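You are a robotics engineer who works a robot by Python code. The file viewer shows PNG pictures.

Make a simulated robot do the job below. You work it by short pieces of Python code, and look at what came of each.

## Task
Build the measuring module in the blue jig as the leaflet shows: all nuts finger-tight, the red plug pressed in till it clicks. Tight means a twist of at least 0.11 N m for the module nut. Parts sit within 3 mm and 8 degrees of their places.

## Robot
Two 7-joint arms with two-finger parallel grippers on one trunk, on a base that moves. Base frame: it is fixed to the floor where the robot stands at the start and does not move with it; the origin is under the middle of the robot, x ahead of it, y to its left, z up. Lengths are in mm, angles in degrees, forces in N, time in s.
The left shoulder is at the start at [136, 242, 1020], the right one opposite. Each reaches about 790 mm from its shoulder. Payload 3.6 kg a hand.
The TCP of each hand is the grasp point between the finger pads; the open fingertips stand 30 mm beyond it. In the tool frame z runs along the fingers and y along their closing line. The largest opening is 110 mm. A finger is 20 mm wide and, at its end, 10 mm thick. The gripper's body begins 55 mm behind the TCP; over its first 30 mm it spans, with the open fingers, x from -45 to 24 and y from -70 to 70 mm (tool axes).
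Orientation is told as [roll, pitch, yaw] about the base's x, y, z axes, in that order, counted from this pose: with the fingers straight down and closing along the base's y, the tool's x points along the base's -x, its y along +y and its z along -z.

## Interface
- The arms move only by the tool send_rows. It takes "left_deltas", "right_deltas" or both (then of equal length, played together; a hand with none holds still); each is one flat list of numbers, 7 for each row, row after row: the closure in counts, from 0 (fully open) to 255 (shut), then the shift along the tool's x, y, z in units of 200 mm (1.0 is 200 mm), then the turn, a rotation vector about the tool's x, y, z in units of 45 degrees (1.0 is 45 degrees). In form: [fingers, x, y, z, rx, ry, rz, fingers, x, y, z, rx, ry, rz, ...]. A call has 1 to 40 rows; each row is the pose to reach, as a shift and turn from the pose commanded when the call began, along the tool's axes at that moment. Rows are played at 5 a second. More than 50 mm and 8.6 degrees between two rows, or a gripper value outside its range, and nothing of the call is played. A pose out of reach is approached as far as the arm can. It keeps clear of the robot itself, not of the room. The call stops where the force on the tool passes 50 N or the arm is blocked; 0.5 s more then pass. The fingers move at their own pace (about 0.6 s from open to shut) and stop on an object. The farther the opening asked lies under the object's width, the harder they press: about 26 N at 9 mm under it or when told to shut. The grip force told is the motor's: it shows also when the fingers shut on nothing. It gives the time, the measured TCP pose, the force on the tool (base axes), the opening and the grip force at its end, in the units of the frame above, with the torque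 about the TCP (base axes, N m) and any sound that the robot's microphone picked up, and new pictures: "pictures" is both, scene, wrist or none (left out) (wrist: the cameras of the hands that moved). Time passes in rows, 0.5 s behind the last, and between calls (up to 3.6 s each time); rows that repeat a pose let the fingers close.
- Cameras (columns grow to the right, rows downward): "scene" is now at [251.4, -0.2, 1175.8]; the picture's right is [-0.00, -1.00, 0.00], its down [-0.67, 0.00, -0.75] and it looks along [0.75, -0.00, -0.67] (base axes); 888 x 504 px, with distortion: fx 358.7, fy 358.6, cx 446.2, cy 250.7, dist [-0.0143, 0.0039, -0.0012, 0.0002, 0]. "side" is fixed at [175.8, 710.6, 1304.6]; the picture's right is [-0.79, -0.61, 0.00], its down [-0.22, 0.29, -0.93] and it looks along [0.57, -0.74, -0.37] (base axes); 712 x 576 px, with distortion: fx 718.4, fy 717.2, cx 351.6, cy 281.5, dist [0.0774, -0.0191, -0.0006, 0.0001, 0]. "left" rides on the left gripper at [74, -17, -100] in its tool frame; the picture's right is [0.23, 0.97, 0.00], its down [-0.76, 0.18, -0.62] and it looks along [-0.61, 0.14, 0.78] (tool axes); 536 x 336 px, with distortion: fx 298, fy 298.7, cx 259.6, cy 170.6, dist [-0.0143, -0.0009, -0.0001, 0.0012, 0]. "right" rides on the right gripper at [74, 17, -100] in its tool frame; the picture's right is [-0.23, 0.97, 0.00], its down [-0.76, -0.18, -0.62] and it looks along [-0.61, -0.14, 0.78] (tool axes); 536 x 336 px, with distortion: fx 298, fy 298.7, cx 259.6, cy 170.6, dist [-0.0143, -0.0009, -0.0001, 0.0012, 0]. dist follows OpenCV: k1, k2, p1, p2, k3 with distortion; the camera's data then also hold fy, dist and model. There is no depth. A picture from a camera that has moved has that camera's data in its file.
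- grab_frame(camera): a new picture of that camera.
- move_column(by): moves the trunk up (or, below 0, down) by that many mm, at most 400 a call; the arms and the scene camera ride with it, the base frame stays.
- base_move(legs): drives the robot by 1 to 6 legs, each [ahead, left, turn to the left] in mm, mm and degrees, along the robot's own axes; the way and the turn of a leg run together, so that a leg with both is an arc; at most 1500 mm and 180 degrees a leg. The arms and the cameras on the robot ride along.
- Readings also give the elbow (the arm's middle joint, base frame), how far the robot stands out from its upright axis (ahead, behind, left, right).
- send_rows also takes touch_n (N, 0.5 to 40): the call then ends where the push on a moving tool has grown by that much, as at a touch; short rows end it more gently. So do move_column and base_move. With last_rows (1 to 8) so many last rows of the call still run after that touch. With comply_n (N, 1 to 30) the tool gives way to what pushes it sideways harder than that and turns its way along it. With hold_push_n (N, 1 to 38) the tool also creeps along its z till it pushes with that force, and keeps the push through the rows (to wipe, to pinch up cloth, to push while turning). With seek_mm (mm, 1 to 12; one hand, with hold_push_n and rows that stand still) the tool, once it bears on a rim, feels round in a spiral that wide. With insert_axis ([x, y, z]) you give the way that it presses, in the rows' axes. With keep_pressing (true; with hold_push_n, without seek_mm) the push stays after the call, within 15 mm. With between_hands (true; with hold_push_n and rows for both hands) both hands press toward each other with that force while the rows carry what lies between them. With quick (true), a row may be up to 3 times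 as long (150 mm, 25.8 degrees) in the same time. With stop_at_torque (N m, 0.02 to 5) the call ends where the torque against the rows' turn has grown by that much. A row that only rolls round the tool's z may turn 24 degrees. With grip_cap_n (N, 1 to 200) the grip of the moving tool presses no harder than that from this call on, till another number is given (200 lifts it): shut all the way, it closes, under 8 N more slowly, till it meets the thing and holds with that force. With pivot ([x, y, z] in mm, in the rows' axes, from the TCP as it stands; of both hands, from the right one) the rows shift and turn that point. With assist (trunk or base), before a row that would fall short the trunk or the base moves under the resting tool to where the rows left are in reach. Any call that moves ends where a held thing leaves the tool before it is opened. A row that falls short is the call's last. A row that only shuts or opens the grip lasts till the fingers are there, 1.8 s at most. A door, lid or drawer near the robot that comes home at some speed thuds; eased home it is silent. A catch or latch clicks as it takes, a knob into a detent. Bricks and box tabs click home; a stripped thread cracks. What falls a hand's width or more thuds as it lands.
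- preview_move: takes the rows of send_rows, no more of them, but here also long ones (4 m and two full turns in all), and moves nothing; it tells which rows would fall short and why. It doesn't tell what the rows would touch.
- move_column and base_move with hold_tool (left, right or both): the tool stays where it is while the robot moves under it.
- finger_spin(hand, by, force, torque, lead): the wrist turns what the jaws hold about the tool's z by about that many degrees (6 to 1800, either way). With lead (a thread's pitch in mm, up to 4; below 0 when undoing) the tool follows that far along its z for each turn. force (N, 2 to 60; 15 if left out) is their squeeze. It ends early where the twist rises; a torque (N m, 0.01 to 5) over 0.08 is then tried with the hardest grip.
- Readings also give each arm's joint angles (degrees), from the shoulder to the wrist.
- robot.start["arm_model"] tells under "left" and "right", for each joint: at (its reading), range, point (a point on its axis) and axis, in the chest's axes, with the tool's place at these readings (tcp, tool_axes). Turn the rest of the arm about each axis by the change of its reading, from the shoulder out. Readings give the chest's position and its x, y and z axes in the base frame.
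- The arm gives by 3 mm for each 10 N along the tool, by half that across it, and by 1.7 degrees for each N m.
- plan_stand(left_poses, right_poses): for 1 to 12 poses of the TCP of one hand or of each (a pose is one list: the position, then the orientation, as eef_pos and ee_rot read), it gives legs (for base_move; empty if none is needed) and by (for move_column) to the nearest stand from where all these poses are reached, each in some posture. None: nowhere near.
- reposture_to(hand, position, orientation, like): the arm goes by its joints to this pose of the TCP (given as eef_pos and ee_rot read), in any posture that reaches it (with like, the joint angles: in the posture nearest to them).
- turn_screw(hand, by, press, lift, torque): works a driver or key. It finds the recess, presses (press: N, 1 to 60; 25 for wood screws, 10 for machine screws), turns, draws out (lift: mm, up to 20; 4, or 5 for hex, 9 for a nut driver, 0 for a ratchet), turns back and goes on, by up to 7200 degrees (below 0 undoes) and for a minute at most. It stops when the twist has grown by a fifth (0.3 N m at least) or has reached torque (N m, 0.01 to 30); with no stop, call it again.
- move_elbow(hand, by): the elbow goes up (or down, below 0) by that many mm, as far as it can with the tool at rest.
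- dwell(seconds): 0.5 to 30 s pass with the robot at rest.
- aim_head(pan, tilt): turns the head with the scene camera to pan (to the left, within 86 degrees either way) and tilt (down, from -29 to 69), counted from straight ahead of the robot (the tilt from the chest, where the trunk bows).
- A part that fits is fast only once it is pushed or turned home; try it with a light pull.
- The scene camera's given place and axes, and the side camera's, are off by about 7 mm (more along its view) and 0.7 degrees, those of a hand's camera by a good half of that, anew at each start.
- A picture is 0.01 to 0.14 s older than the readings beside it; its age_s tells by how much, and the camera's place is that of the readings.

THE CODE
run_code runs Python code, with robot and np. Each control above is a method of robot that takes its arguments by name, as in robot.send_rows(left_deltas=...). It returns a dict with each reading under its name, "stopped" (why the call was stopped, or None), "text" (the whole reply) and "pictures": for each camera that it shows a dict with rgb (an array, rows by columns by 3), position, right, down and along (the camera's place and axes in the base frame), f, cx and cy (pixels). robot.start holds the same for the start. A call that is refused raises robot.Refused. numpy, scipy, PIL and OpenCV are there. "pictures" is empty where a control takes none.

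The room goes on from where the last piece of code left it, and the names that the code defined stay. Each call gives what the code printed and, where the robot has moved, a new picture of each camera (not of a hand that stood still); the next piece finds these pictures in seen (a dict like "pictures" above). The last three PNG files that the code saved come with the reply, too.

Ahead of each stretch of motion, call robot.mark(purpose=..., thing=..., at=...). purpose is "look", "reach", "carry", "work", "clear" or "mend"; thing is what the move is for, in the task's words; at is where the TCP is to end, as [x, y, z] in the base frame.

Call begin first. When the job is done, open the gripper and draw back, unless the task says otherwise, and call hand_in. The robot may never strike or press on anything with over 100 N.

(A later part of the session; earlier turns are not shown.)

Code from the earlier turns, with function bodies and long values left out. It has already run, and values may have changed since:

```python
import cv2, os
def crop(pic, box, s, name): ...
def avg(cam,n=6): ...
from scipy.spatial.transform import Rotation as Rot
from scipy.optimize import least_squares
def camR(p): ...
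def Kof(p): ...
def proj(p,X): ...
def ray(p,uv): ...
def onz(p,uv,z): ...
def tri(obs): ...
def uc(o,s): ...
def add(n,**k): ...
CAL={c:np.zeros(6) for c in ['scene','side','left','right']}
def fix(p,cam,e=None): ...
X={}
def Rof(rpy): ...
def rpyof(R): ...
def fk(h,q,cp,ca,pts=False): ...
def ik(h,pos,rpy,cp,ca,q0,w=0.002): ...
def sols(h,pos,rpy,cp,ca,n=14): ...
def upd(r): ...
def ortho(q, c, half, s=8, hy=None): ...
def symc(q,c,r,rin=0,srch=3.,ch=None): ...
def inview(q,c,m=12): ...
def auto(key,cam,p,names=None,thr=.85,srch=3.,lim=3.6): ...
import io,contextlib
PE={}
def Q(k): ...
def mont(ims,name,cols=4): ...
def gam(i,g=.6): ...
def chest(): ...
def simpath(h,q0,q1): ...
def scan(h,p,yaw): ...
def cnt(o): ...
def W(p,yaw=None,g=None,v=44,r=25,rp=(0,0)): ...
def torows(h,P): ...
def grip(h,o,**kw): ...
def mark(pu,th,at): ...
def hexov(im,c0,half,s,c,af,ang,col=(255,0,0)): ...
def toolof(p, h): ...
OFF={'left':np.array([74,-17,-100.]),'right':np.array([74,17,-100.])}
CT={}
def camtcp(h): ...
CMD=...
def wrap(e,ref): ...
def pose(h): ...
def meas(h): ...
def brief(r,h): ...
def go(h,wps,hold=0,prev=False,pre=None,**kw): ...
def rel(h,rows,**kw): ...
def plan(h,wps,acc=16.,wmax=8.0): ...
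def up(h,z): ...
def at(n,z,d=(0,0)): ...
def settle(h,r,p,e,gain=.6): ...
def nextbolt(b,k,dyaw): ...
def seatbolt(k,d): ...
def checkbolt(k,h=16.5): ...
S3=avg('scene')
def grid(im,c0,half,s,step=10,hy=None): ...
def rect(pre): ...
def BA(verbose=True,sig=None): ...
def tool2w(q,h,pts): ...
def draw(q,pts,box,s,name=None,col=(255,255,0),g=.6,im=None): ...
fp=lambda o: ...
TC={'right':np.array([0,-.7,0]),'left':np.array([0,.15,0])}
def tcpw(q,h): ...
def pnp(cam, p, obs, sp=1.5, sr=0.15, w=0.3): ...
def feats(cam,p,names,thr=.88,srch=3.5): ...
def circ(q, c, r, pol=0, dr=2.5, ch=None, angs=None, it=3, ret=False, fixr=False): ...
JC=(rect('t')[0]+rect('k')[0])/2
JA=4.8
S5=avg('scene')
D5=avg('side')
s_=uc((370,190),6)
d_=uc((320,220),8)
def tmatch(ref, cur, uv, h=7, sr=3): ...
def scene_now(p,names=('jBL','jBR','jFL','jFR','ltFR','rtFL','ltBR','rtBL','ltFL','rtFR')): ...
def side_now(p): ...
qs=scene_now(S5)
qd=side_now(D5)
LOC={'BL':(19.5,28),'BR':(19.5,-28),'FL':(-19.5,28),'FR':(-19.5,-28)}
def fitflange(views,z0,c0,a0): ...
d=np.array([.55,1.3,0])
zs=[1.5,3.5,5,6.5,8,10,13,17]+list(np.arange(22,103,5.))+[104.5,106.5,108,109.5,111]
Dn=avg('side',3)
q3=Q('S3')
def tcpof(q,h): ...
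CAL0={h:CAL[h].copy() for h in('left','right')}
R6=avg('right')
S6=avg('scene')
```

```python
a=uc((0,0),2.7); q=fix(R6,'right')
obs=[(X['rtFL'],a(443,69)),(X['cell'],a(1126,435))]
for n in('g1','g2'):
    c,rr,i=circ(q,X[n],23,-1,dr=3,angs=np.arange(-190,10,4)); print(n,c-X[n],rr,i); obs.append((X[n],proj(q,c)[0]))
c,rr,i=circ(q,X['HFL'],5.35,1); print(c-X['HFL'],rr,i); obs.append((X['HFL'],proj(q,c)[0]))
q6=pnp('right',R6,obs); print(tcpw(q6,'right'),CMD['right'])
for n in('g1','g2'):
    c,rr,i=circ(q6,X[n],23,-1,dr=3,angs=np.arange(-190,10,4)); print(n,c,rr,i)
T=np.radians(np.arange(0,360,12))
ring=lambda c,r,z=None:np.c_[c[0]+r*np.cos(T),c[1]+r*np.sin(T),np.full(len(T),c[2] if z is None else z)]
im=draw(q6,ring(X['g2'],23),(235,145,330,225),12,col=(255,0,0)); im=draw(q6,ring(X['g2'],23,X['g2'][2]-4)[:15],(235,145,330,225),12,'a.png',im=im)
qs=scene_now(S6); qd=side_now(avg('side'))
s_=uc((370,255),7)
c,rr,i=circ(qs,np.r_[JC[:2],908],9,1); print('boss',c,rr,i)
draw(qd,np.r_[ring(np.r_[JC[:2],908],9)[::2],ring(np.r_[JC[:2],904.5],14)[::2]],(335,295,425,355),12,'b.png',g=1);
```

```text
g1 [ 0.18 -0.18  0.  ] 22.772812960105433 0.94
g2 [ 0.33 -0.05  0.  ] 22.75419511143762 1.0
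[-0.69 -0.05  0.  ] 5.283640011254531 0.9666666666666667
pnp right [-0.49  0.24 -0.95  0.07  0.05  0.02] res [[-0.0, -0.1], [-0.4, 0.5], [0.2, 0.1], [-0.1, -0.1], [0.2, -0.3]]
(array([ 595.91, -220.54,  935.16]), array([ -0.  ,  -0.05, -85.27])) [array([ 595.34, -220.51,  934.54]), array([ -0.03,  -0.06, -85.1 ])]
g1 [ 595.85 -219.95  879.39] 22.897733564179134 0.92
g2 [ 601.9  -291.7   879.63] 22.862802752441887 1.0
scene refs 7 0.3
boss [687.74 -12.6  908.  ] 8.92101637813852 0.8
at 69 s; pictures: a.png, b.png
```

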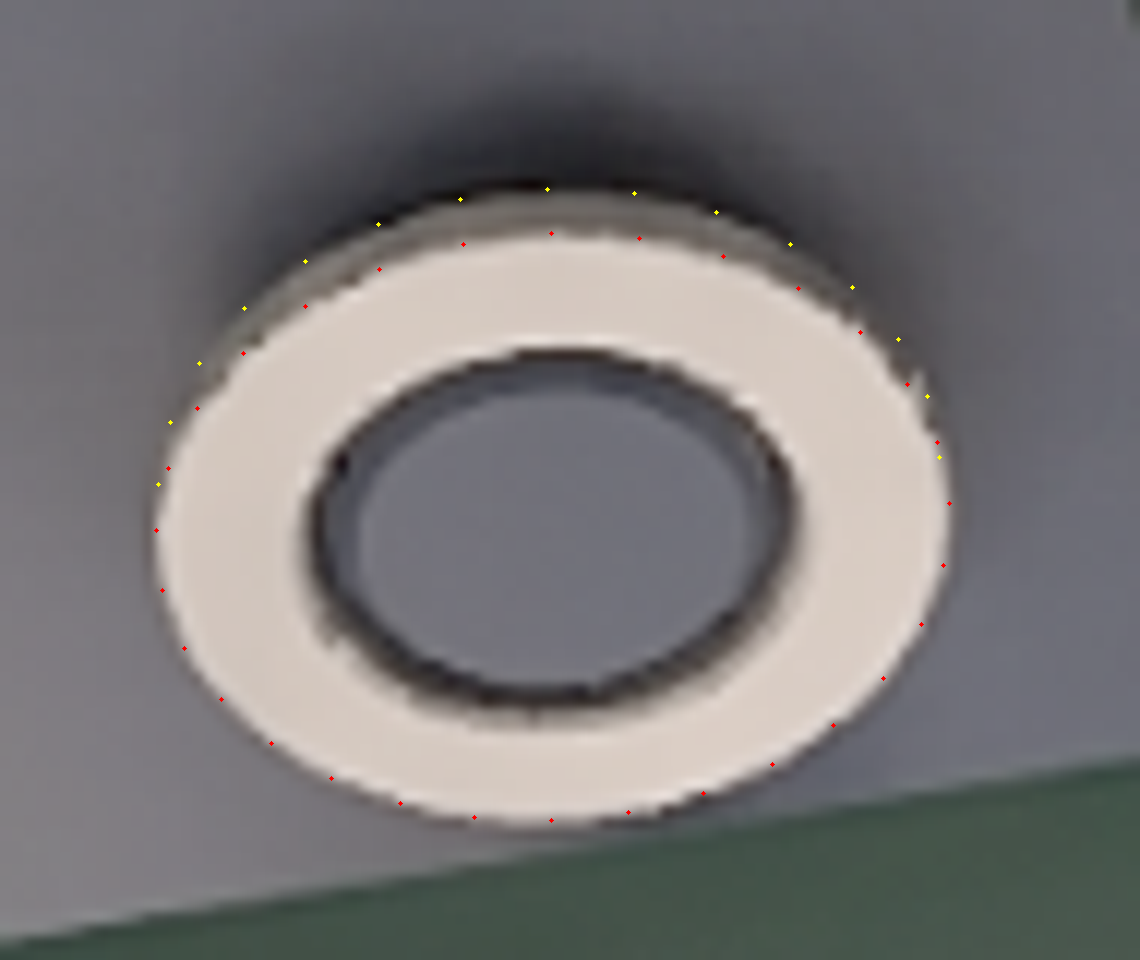

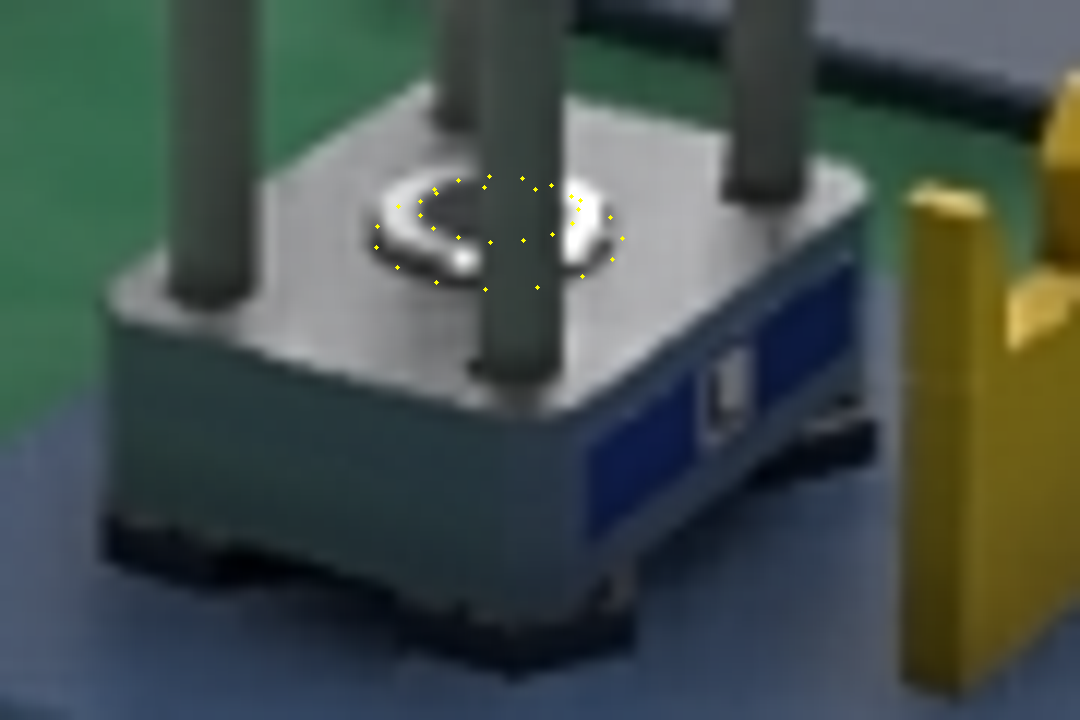

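```python
CMD['right'][0]=tcpw(q6,'right')[0]
BOSS=np.array([687.6,-12.8,908])
p=np.array([595.85,-219.95,904.5])
r=go('right',[W(p,-85,54,v=16)])
r=grip('right',40)
R7=avg('right',4)
mark('carry','gasket',np.r_[BOSS[:2],935])
r=go('right',[W(up('right',1030),-85,r=55,v=40),W(np.r_[BOSS[:2],1042],-85,r=20),W(np.r_[BOSS[:2],948],-85,v=24)])
R8=avg('right'); S8=avg('scene'); crop(R8,(100,0,420,240),4.5,'a.png'); crop(R7,(100,0,420,240),3,'b.png')
Dn=avg('side',4); crop(Dn,(330,250,440,360),9,'c.png')
```

```text
t=69.8 right pos [596.9, -221.2, 905.9] rot [-0.3, 0.0, -85.2] F [-0.6, -0.5, 0.1] T [0.01, 0.01, 0.05] open 54.2 grip 0.0 q [104, 50, -102, 130, -125, 97, -44] stopped=None
   cmd [ 595.85 -219.95  904.5 ] read-cmd [ 1.05 -1.25  1.4 ] cam-cmd [-0.88 -1.22 -0.69] rot [-0.24  0.1  -0.17]
t=70.7 right pos [597.3, -221.0, 905.7] rot [0.0, 0.0, -85.0] F [-0.6, -0.1, 1.4] T [0.02, 0.01, 0.03] open 45.0 grip 12.9 q [104, 50, -102, 130, -125, 97, -44] stopped=None
   cmd [ 595.9  -220.69  904.71] read-cmd [ 1.4  -0.31  0.99] cam-cmd [-0.42 -0.56 -1.31] rot [ 0.14 -0.01 -0.03]
t=74.2 right pos [685.0, -11.4, 949.7] rot [0.1, 0.1, -85.0] F [0.3, -0.5, -0.3] T [0.03, 0.0, 0.0] open 45.0 grip 13.1 q [107, 8, -97, 89, -115, 100, -45] stopped=None
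   cmd [687.6 -12.8 948. ] read-cmd [-2.6  1.4  1.7] cam-cmd [-2.61  1.11  0.36] rot [ 0.14  0.12 -0.08]
at 74 s; pictures: scene, right, side, a.png, b.png, c.png
```

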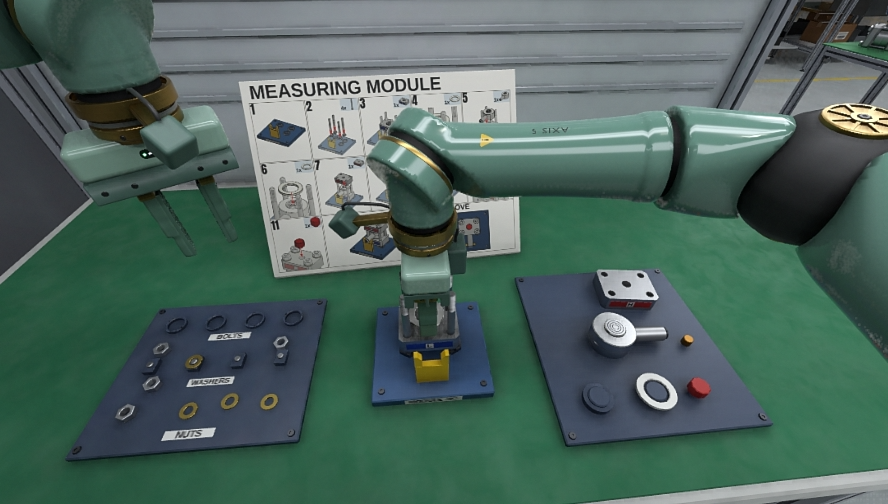

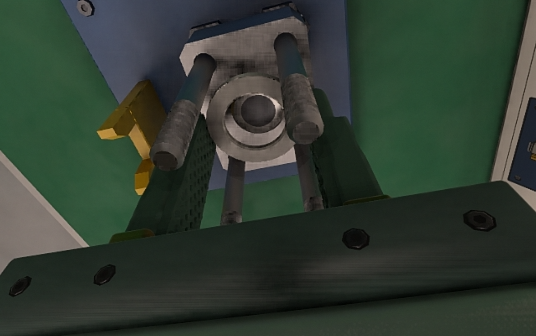

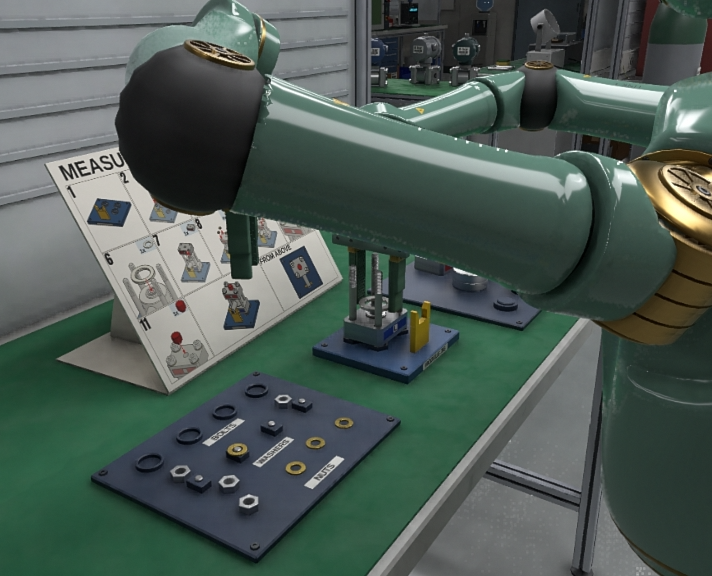

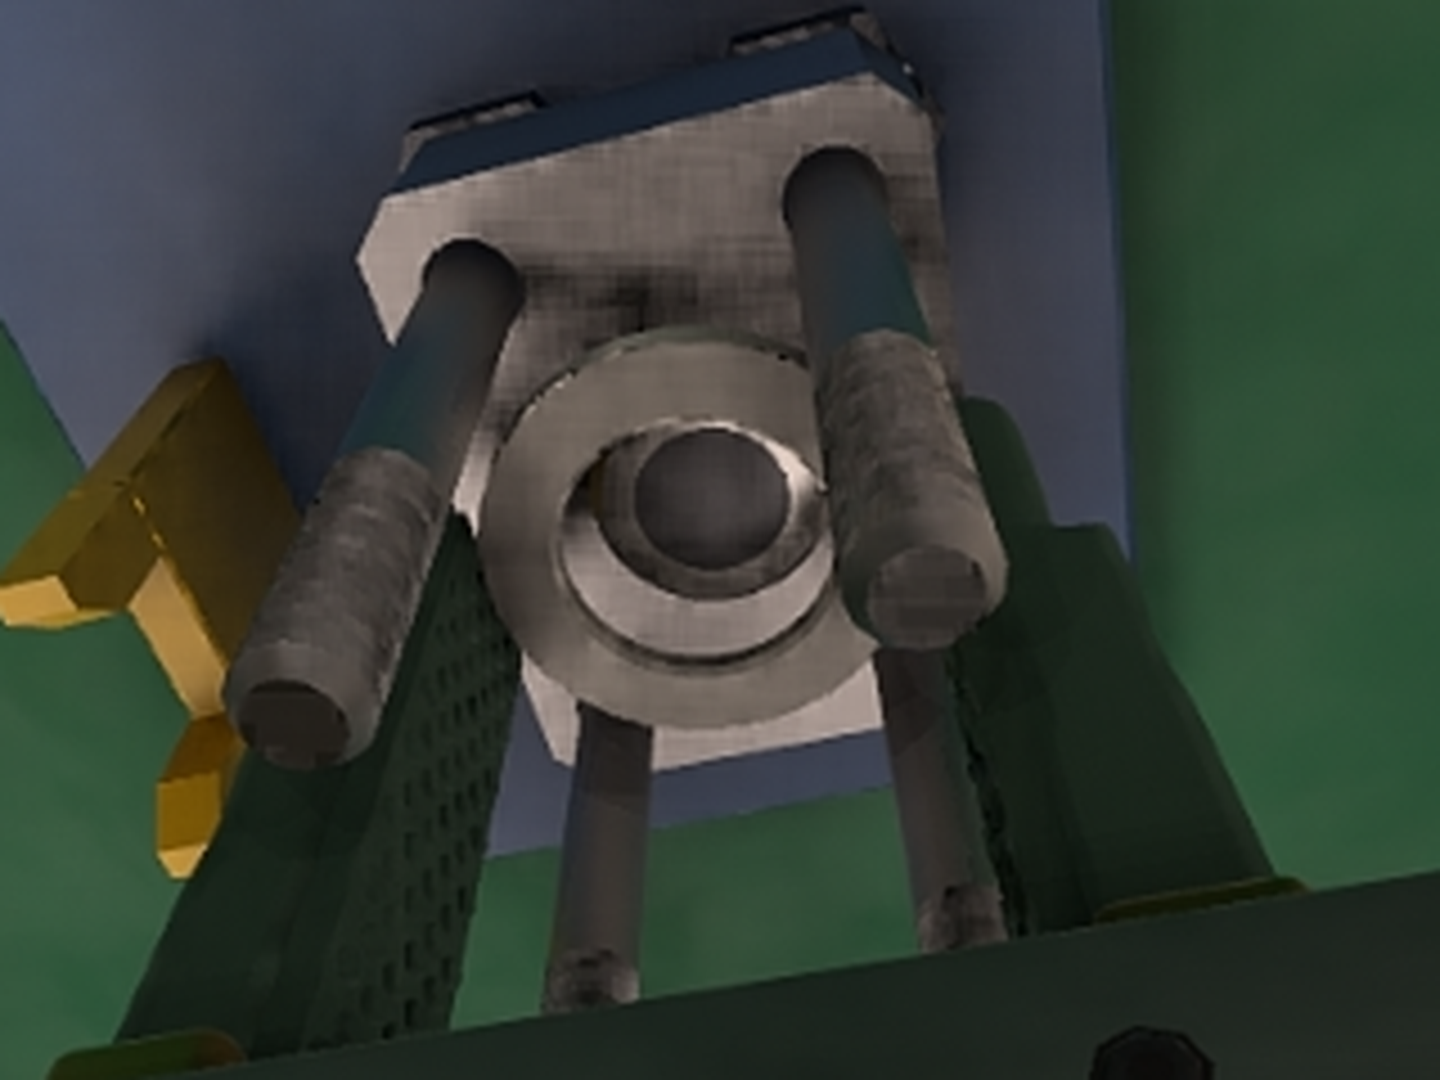

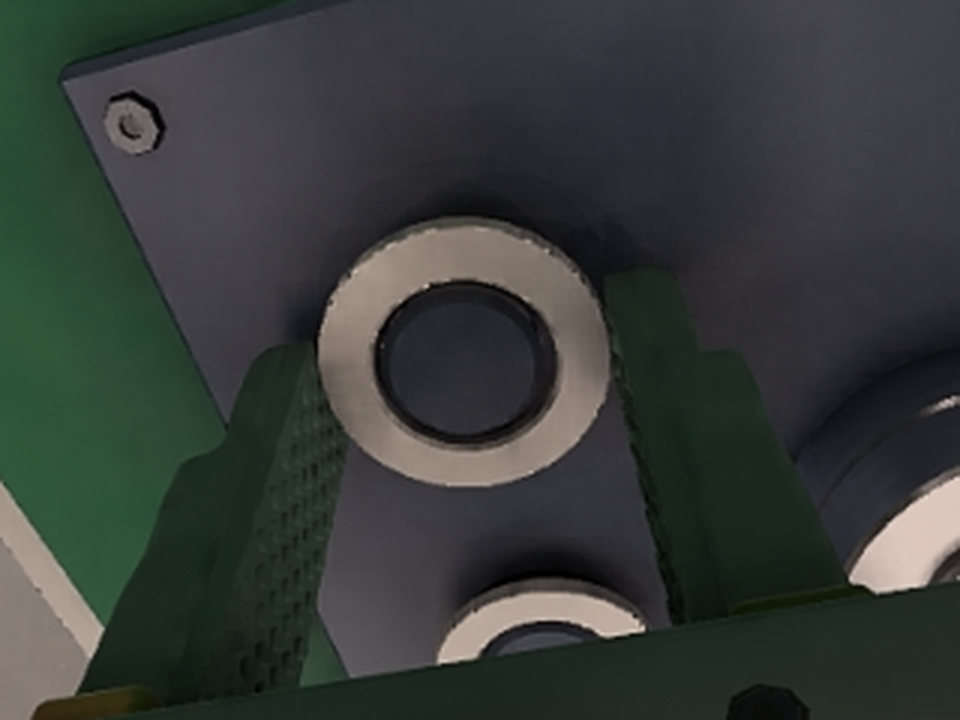

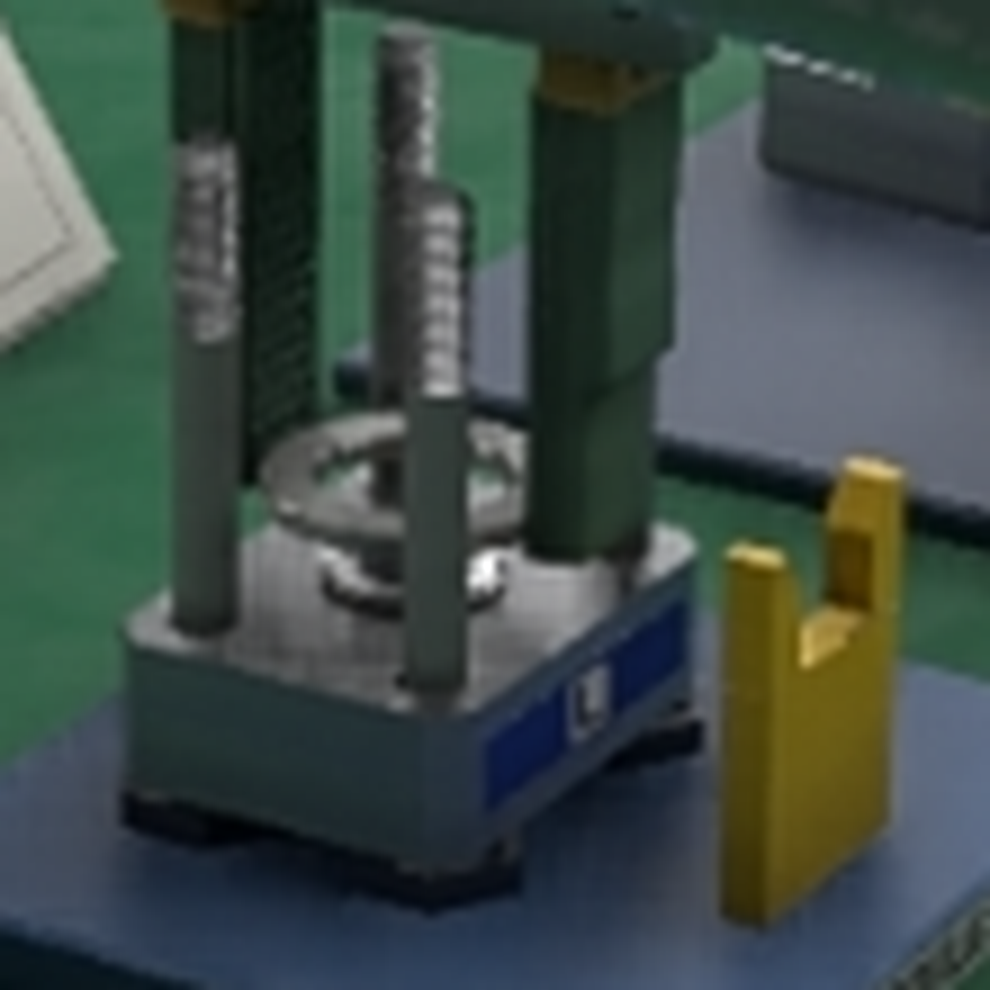

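```python
def toolcam(p,h):
    # the same picture with a camera pose for a TCP at the origin, yaw 0, upright
    q=dict(p); Rt=Rof([0,0,0]); R=CT[h]@Rt.T
    q['position']=Rt@(OFF[h]-TC[h]); q['right'],q['down'],q['along']=R
    return fix(q,h,CAL0[h])
def heldring(p,h,r,z0,pol=-1,angs=None,ch=None,dr=2.5):
    q=toolcam(p,h); c,rr,i=circ(q,[0,0,z0],r,pol,angs=angs,ch=ch,dr=dr)
    c2=q['position']+(c-q['position'])*r/rr
    print('held at z0',c,'r',round(rr,2),round(i,2),'by size',c2); return c,c2
heldring(R7,'right',22.9,-25,angs=np.arange(-100,100,4))
heldring(R8,'right',22.9,-25,pol=0,angs=np.arange(-60,60,3),dr=1.2)
q=fix(R8,'right'); c,rr,i=circ(q,BOSS,9,1); print(c-BOSS,rr,i)
obs=[(BOSS,proj(q,c)[0])]
for k in('FL','BL'):
    a_=np.radians(JA); l=LOC[k]; hc=np.array([BOSS[0]+l[0]*np.cos(a_)-l[1]*np.sin(a_),BOSS[1]+l[0]*np.sin(a_)+l[1]*np.cos(a_),904.5])
    c,rr,i=circ(q,hc,5.35,1,angs=np.arange(10,170,4),fixr=True,dr=1.5); print(k,c-hc,i); obs.append((hc,proj(q,c)[0]))
crop(R8,(70,0,100,25),20,'a.png')
print(proj(q,X['jFL']))
q8=pnp('right',R8,obs); print(tcpw(q8,'right'),CMD['right'])
```

```text
held at z0 [ -1.2   -0.27 -25.  ] r 22.64 0.98 by size [ -0.43  -0.48 -26.4 ]
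held at z0 [ -1.66  -0.2  -25.  ] r 23.02 0.75 by size [ -2.    -0.11 -24.37]
[-0.93  0.4   0.  ] 8.9206643000018 1.0
FL [-0.9  0.4  0. ] 0.95
BL [-0.95  0.45  0.  ] 0.95
[[84.87  7.39]]
pnp right [ 0.92  0.23  0.12 -0.    0.02  0.02] res [[0.0, -0.1], [-0.0, -0.0], [0.0, 0.1]]
(array([686.69, -12.36, 948.41]), array([  0.21,   0.14, -85.17])) [array([686.04, -12.05, 948.62]), array([  0.06,   0.05, -85.03])]
at 74 s; pictures: a.png
```

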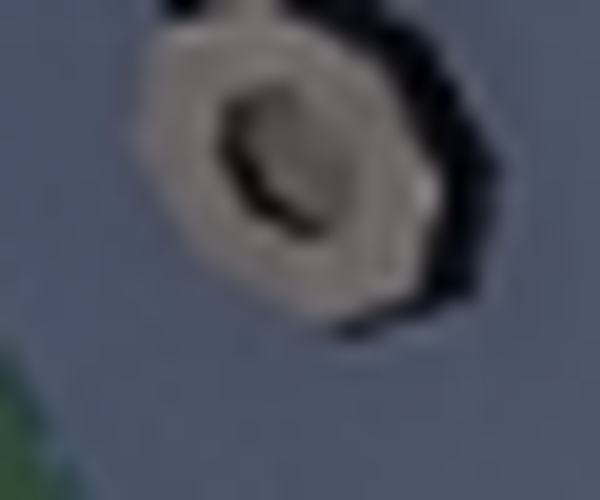

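```python
CMD['right'][0]=tcpw(q8,'right')[0]
d=np.array([1.35,-1.5,0])
r=rel('right',[(40,d*min(1,z/6)+[0,0,-z]) for z in (3.5,7,9.5,11.5,13,14.3,15.5,16.5)],touch_n=3)
R9=avg('right',4); crop(R9,(150,20,370,200),5,'a.png')
Dn=avg('side',4); crop(Dn,(330,270,440,360),9,'c.png')
```

```text
t=76.2 right pos [686.1, -14.9, 935.2] rot [0.0, 0.0, -85.0] F [-1.9, -1.2, 1.6] T [-0.04, 0.03, -0.02] open 45.0 grip 13.0 q [106, 8, -98, 89, -116, 99, -45] stopped=stopped in row 8 (right hand): the force on the tool changed by as much as was asked; the commanded pose now lies on the row's line, as far along as the tool got
   cmd [688.04 -13.86 931.91] read-cmd [-1.94 -1.04  3.29] cam-cmd [-2.01 -0.33  3.1 ] rot [-0.02 -0.02 -0.  ]
at 76 s; pictures: scene, right, side, a.png, c.png
```

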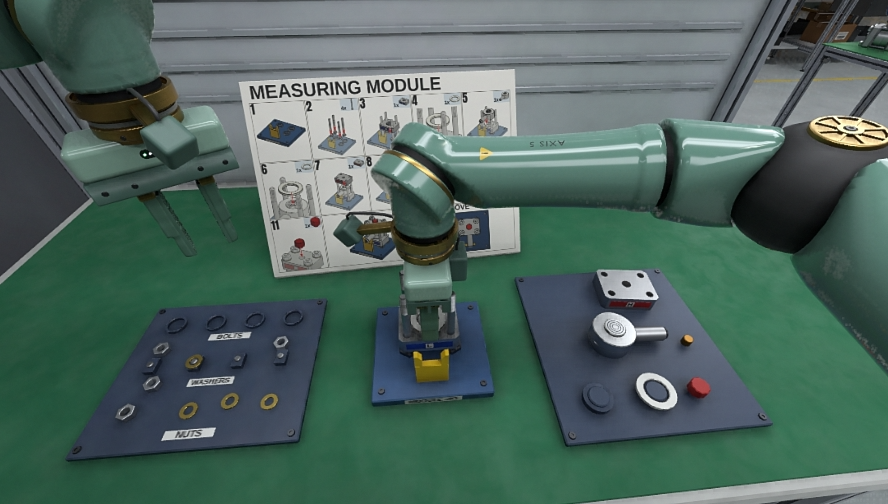

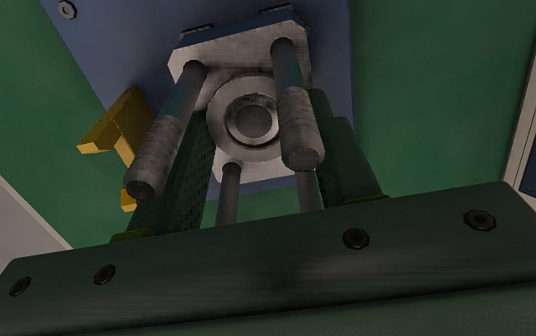

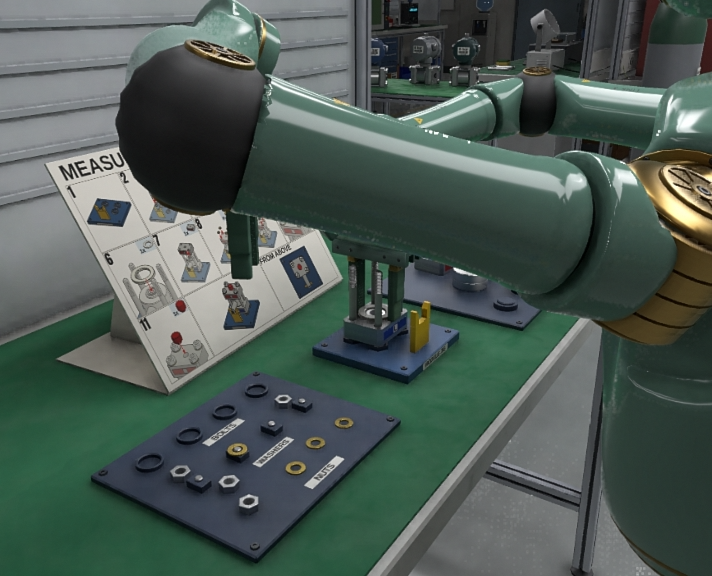

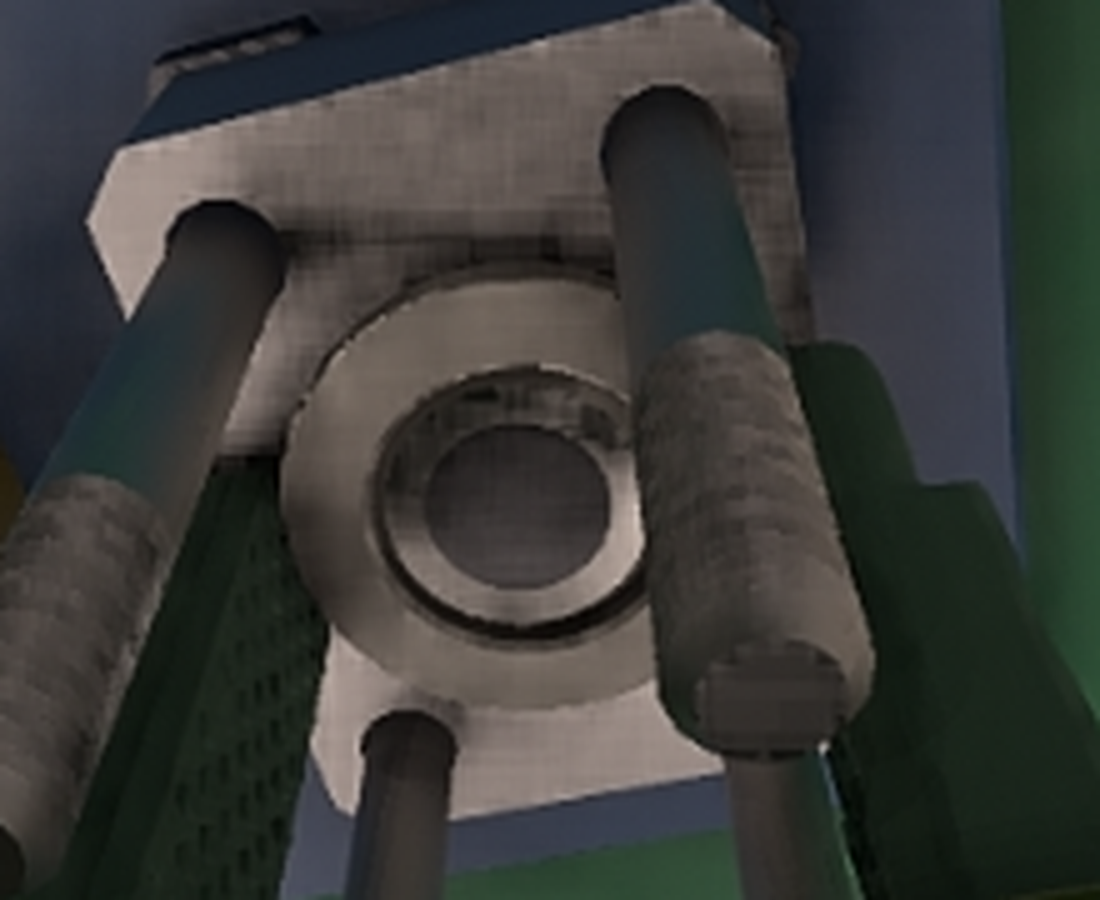

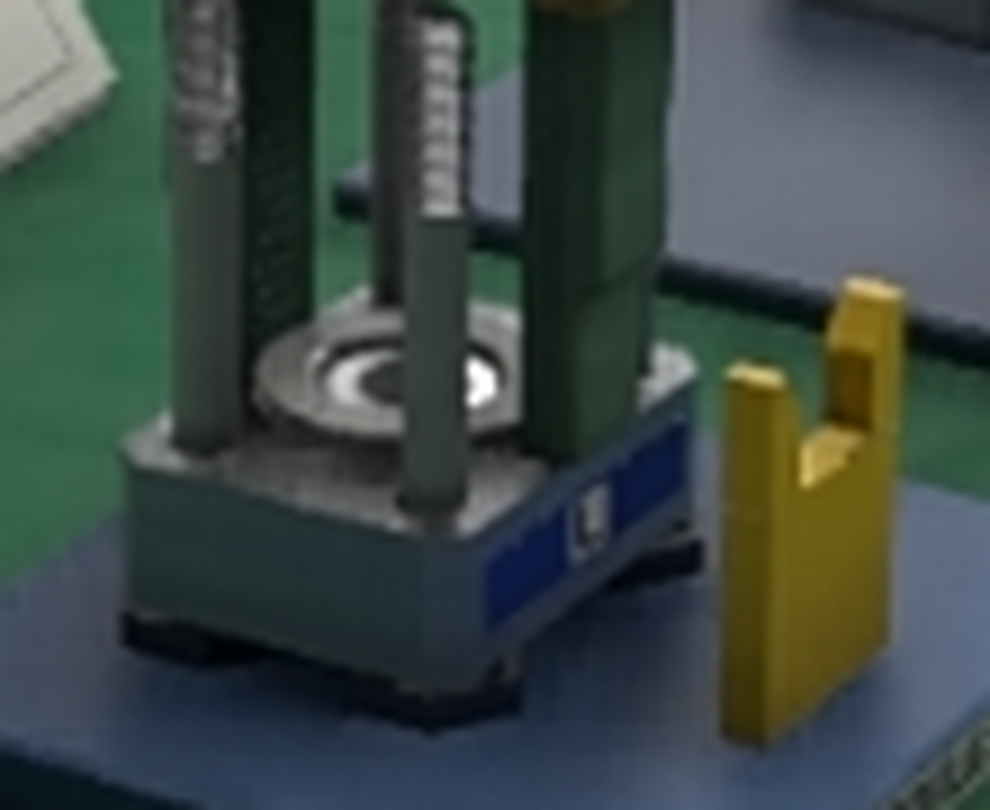

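```python
mark('clear','gasket',up('right',1030))
grip('right',53)
mark('reach','measuring cell',at('cell',903))
r=go('right',[W(up('right',1042),-85,53,r=22,v=35),W(at('cell',1030),-88,72,r=45),W(at('cell',945),-88,72)])
R10=avg('right'); S10=avg('scene'); crop(R10,(100,0,420,240),4.5,'a.png'); crop(S10,(370,255,500,410),7,'b.png')
Dn=avg('side',4); crop(Dn,(330,270,440,360),9,'c.png')
```

```text
t=77.0 right pos [687.4, -13.3, 935.5] rot [0.0, 0.0, -85.0] F [0.0, 0.6, 0.6] T [0.0, -0.02, -0.02] open 53.4 grip 0.1 q [106, 8, -98, 88, -116, 99, -45] stopped=None
   cmd [686.06 -14.54 935.11] read-cmd [1.34 1.24 0.39] cam-cmd [-0.2   0.1  -0.92] rot [ 0.03  0.   -0.06]
t=80.1 right pos [681.0, -259.7, 944.3] rot [0.0, 0.1, -87.7] F [-0.1, -0.9, -1.1] T [0.02, 0.03, 0.02] open 71.0 grip 0.0 q [112, 50, -104, 112, -116, 98, -61] stopped=None
   cmd [ 679.53 -261.15  945.  ] read-cmd [ 1.47  1.45 -0.7 ] cam-cmd [ 0.67  0.16 -0.15] rot [0.01 0.14 0.3 ]
at 80 s; pictures: scene, right, side, a.png, b.png, c.png
```

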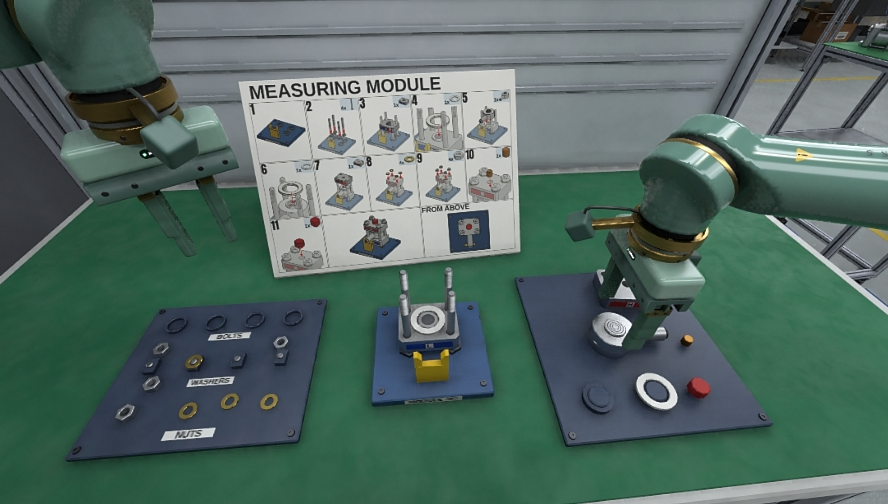

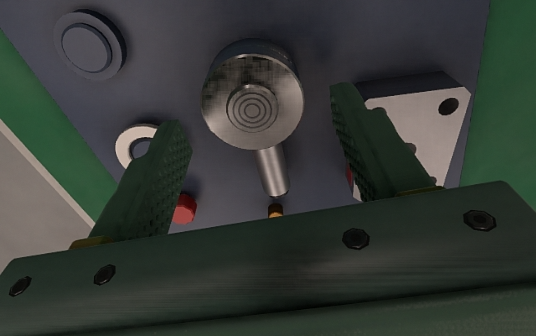

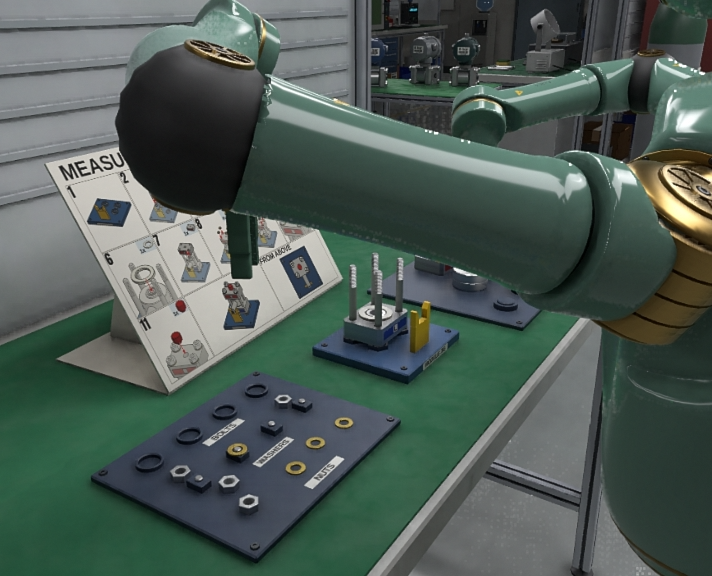

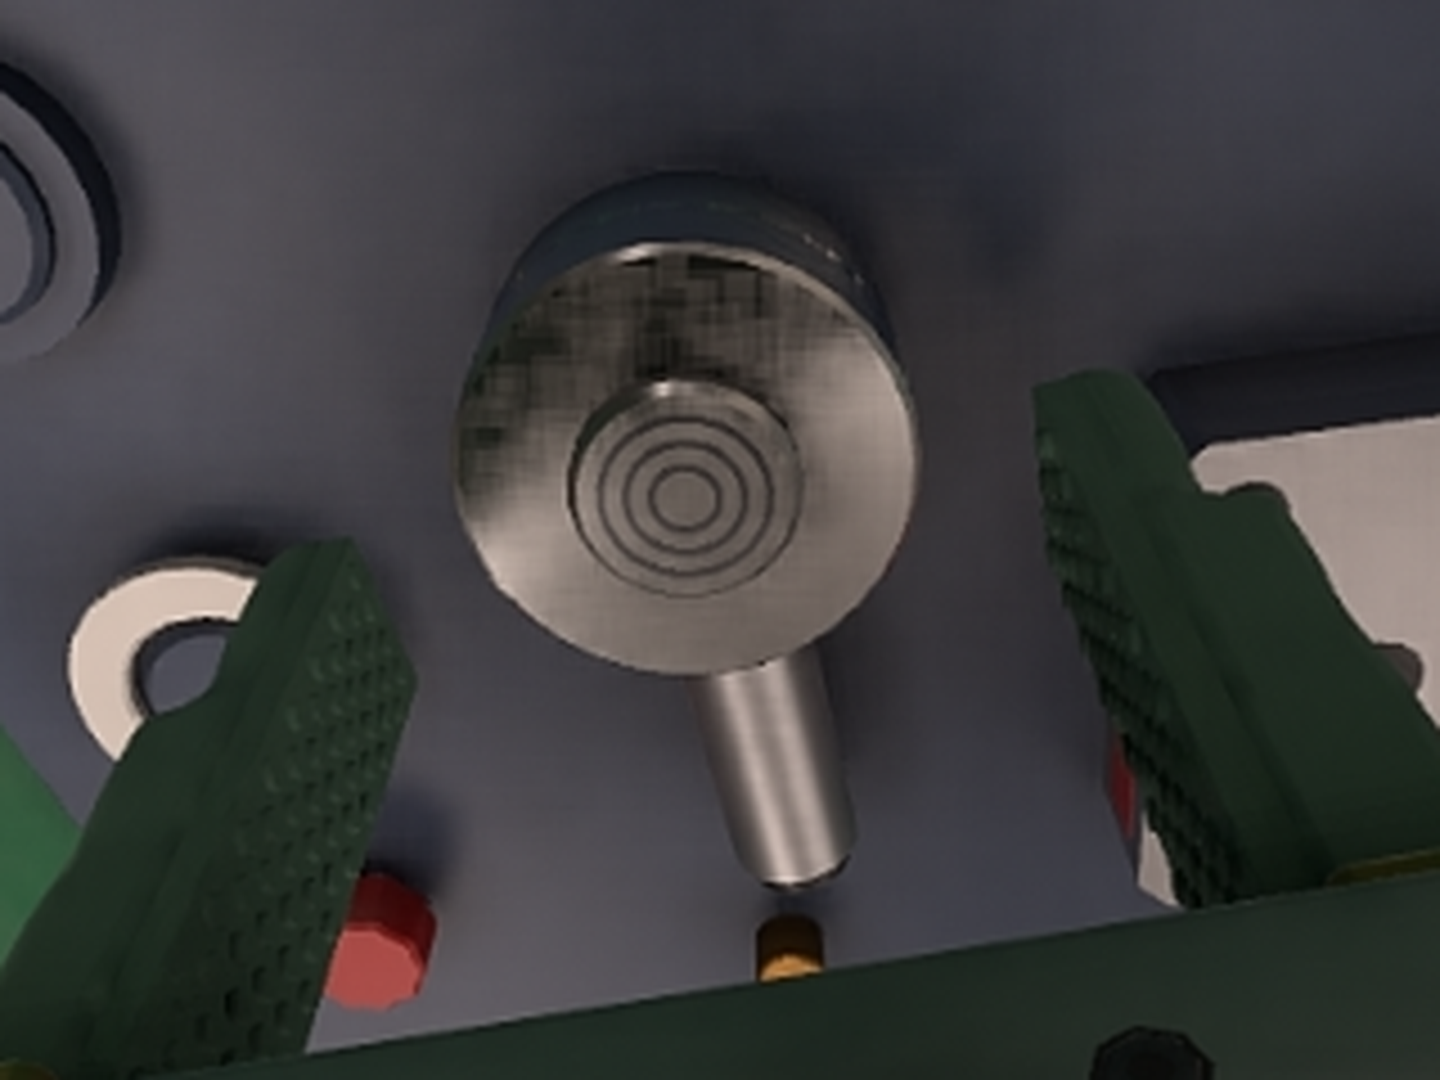

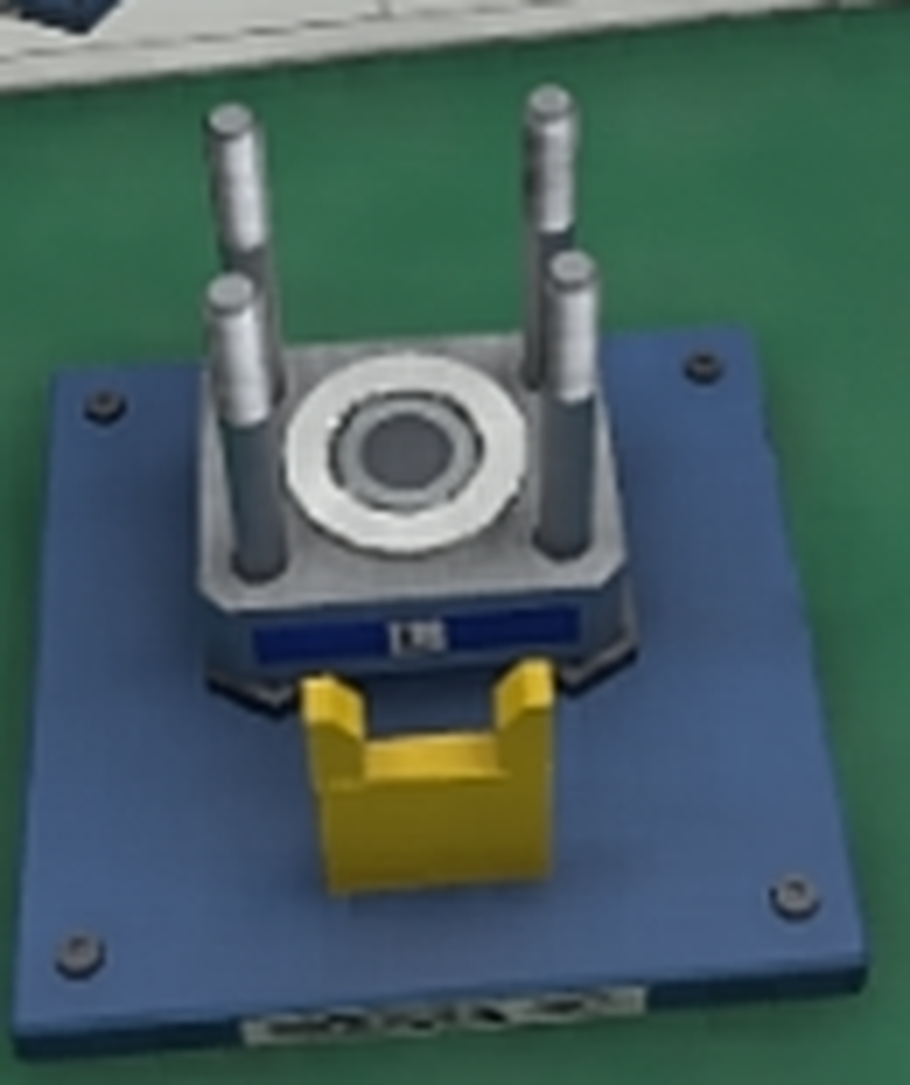

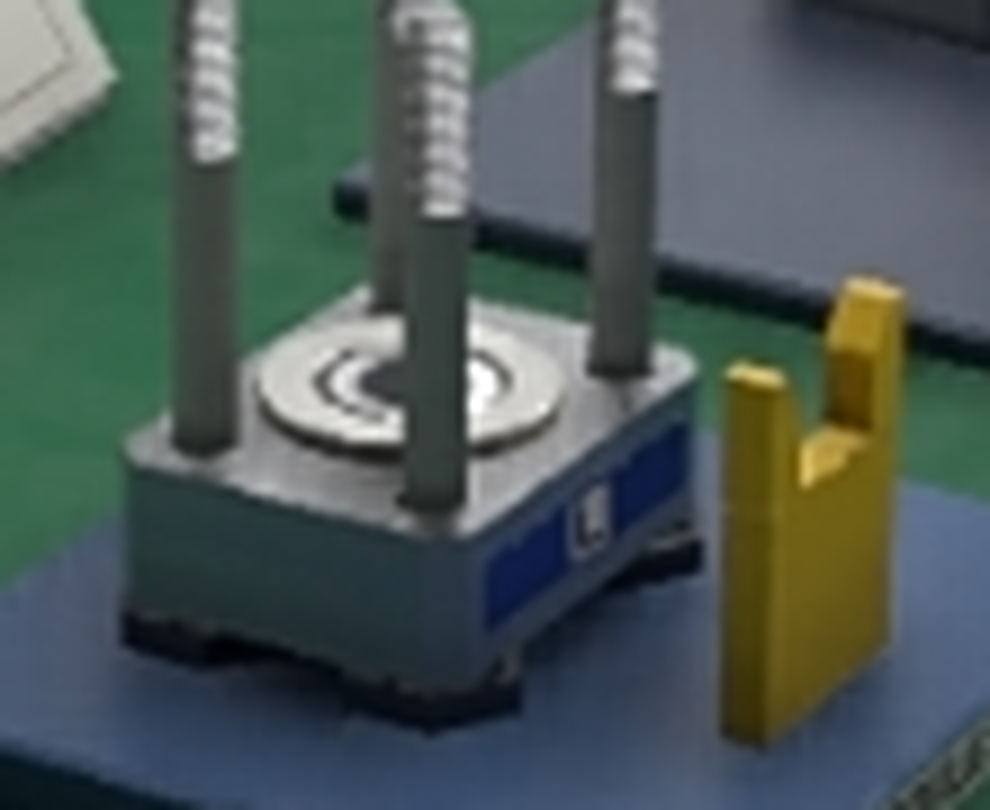

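```python
a=uc((100,0),4.5); q=fix(R10,'right')
c,s=symc(q,X['cell'],11); print(c-X['cell'],s)
obs=[(X['cell'],proj(q,c)[0])]
c,rr,i=circ(q,X['HBL'],5.35,1); print(c-X['HBL'],rr,i); obs.append((X['HBL'],proj(q,c)[0]))
c,rr,i=circ(q,X['g2'],22.9,-1,angs=np.arange(150,250,3),fixr=True); print(c-X['g2'],rr,i)
q10=pnp('right',R10,obs); print(tcpw(q10,'right'))
for z in(897.5,898.4): print(circ(q10,at('cell',z),27.5,-1,angs=np.arange(-200,20,4)))
c=np.array([679,-290,883.]); a1=grid(gam(ortho(q10,c,32,10,60)),c,32,10,hy=60)
qs=scene_now(S10); c=np.array([623,-19,932.]); a2=grid(ortho(qs,c,16,10,30),c,16,10,hy=30); c=np.array([623,-19,913.]); a3=grid(ortho(qs,c,16,10,30),c,16,10,hy=30)
mont([a1,np.hstack([a2,a3])],'a.png',1)
```

```text
[-1.1  -1.34  0.  ] 0.6322013139724731
[-1.19 -1.04  0.  ] 5.343640715646077 1.0
[-0.78 -1.44  0.  ] 22.9 0.5
pnp right [ 0.74 -1.06 -0.92  0.03  0.02  0.09] res [[-0.0, -0.1], [0.0, 0.1]]
(array([ 682.02, -260.03,  944.87]), array([  0.09,   0.2 , -87.75]))
(array([ 679.42, -261.33,  897.5 ]), np.float64(27.07826269048829), np.float64(0.7818181818181819))
(array([ 679.53, -260.9 ,  898.4 ]), np.float64(26.90537589350009), np.float64(0.7818181818181819))
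scene refs 7 0.16
at 80 s; pictures: a.png
```

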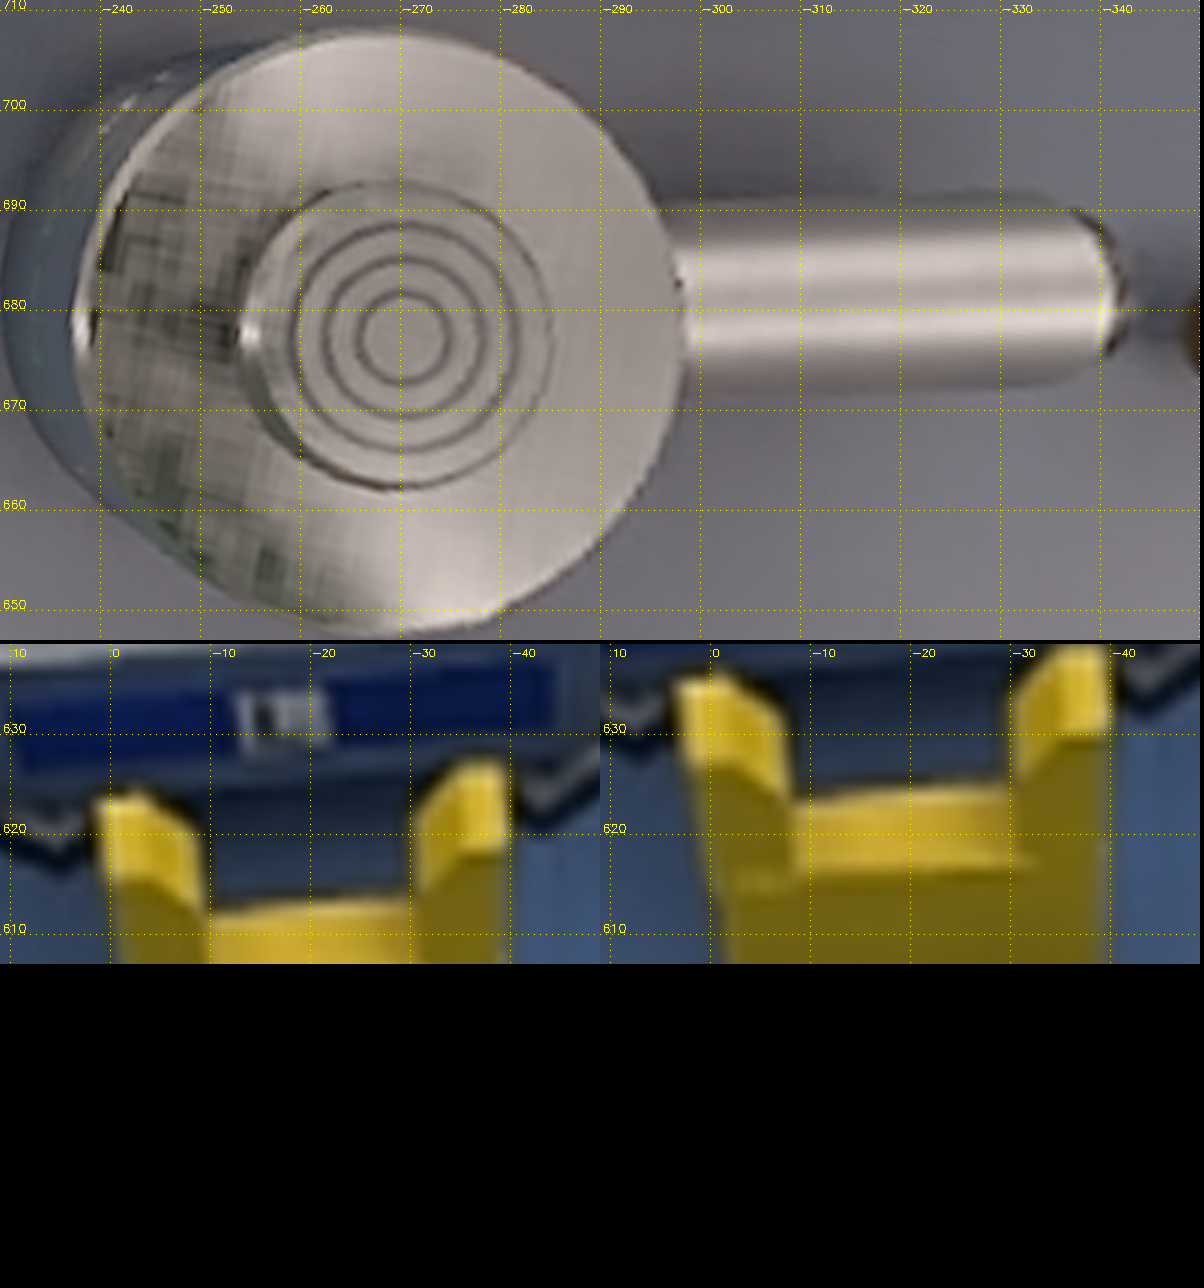

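```python
CMD['right'][0]=tcpw(q10,'right')[0]
p=np.array([679.5,-261.2,902.5])
r=go('right',[W(p+[0,0,28],-88,68,v=20,r=8),W(p,-88,66,v=18)])
r=grip('right',0)
R11=avg('right',4)
JC=np.array([687.3,-13.3,0])
mark('carry','measuring cell',np.r_[JC[:2],944])
r=go('right',[W(up('right',1040),-110,r=50,v=35),W(np.r_[JC[:2],1042],-174.8,r=16),W(np.r_[JC[:2],1022],-174.8,v=12)])
R12=avg('right'); S12=avg('scene'); D12=avg('side'); crop(R12,(100,0,420,240),4.5,'a.png'); crop(S12,(370,220,500,410),6,'b.png'); crop(D12,(330,230,450,360),8,'c.png')
```

```text
t=81.7 right pos [679.1, -262.8, 902.6] rot [-0.3, 0.1, -88.2] F [0.6, -0.3, -0.2] T [-0.06, 0.01, 0.02] open 66.0 grip 0.0 q [106, 50, -105, 112, -119, 94, -58] stopped=None
   cmd [ 679.5 -261.2  902.5] read-cmd [-0.4 -1.6  0.1] cam-cmd [-0.19 -1.36  0.16] rot [-0.21  0.12 -0.2 ]
t=82.7 right pos [678.9, -262.8, 902.5] rot [-0.2, 0.1, -88.2] F [-0.3, 0.0, 0.1] T [0.05, 0.16, -0.02] open 54.8 grip 25.7 q [106, 50, -105, 112, -119, 94, -58] stopped=None
   cmd [ 679.32 -262.09  902.58] read-cmd [-0.42 -0.71 -0.08] cam-cmd [-0.28 -0.41  0.03] rot [-0.06  0.09 -0.13]
t=86.1 right pos [686.3, -12.0, 1021.6] rot [0.3, 0.2, -174.4] F [-0.1, 0.7, -5.9] T [0.04, -0.03, -0.01] open 54.8 grip 26.0 q [111, 8, -88, 87, -119, 114, 36] stopped=None
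   cmd [ 687.3  -13.3 1022. ] read-cmd [-1.   1.3 -0.4] cam-cmd [-1.11  1.24 -1.3 ] rot [0.33 0.25 0.4 ]
at 86 s; pictures: scene, right, side, a.png, b.png, c.png
```

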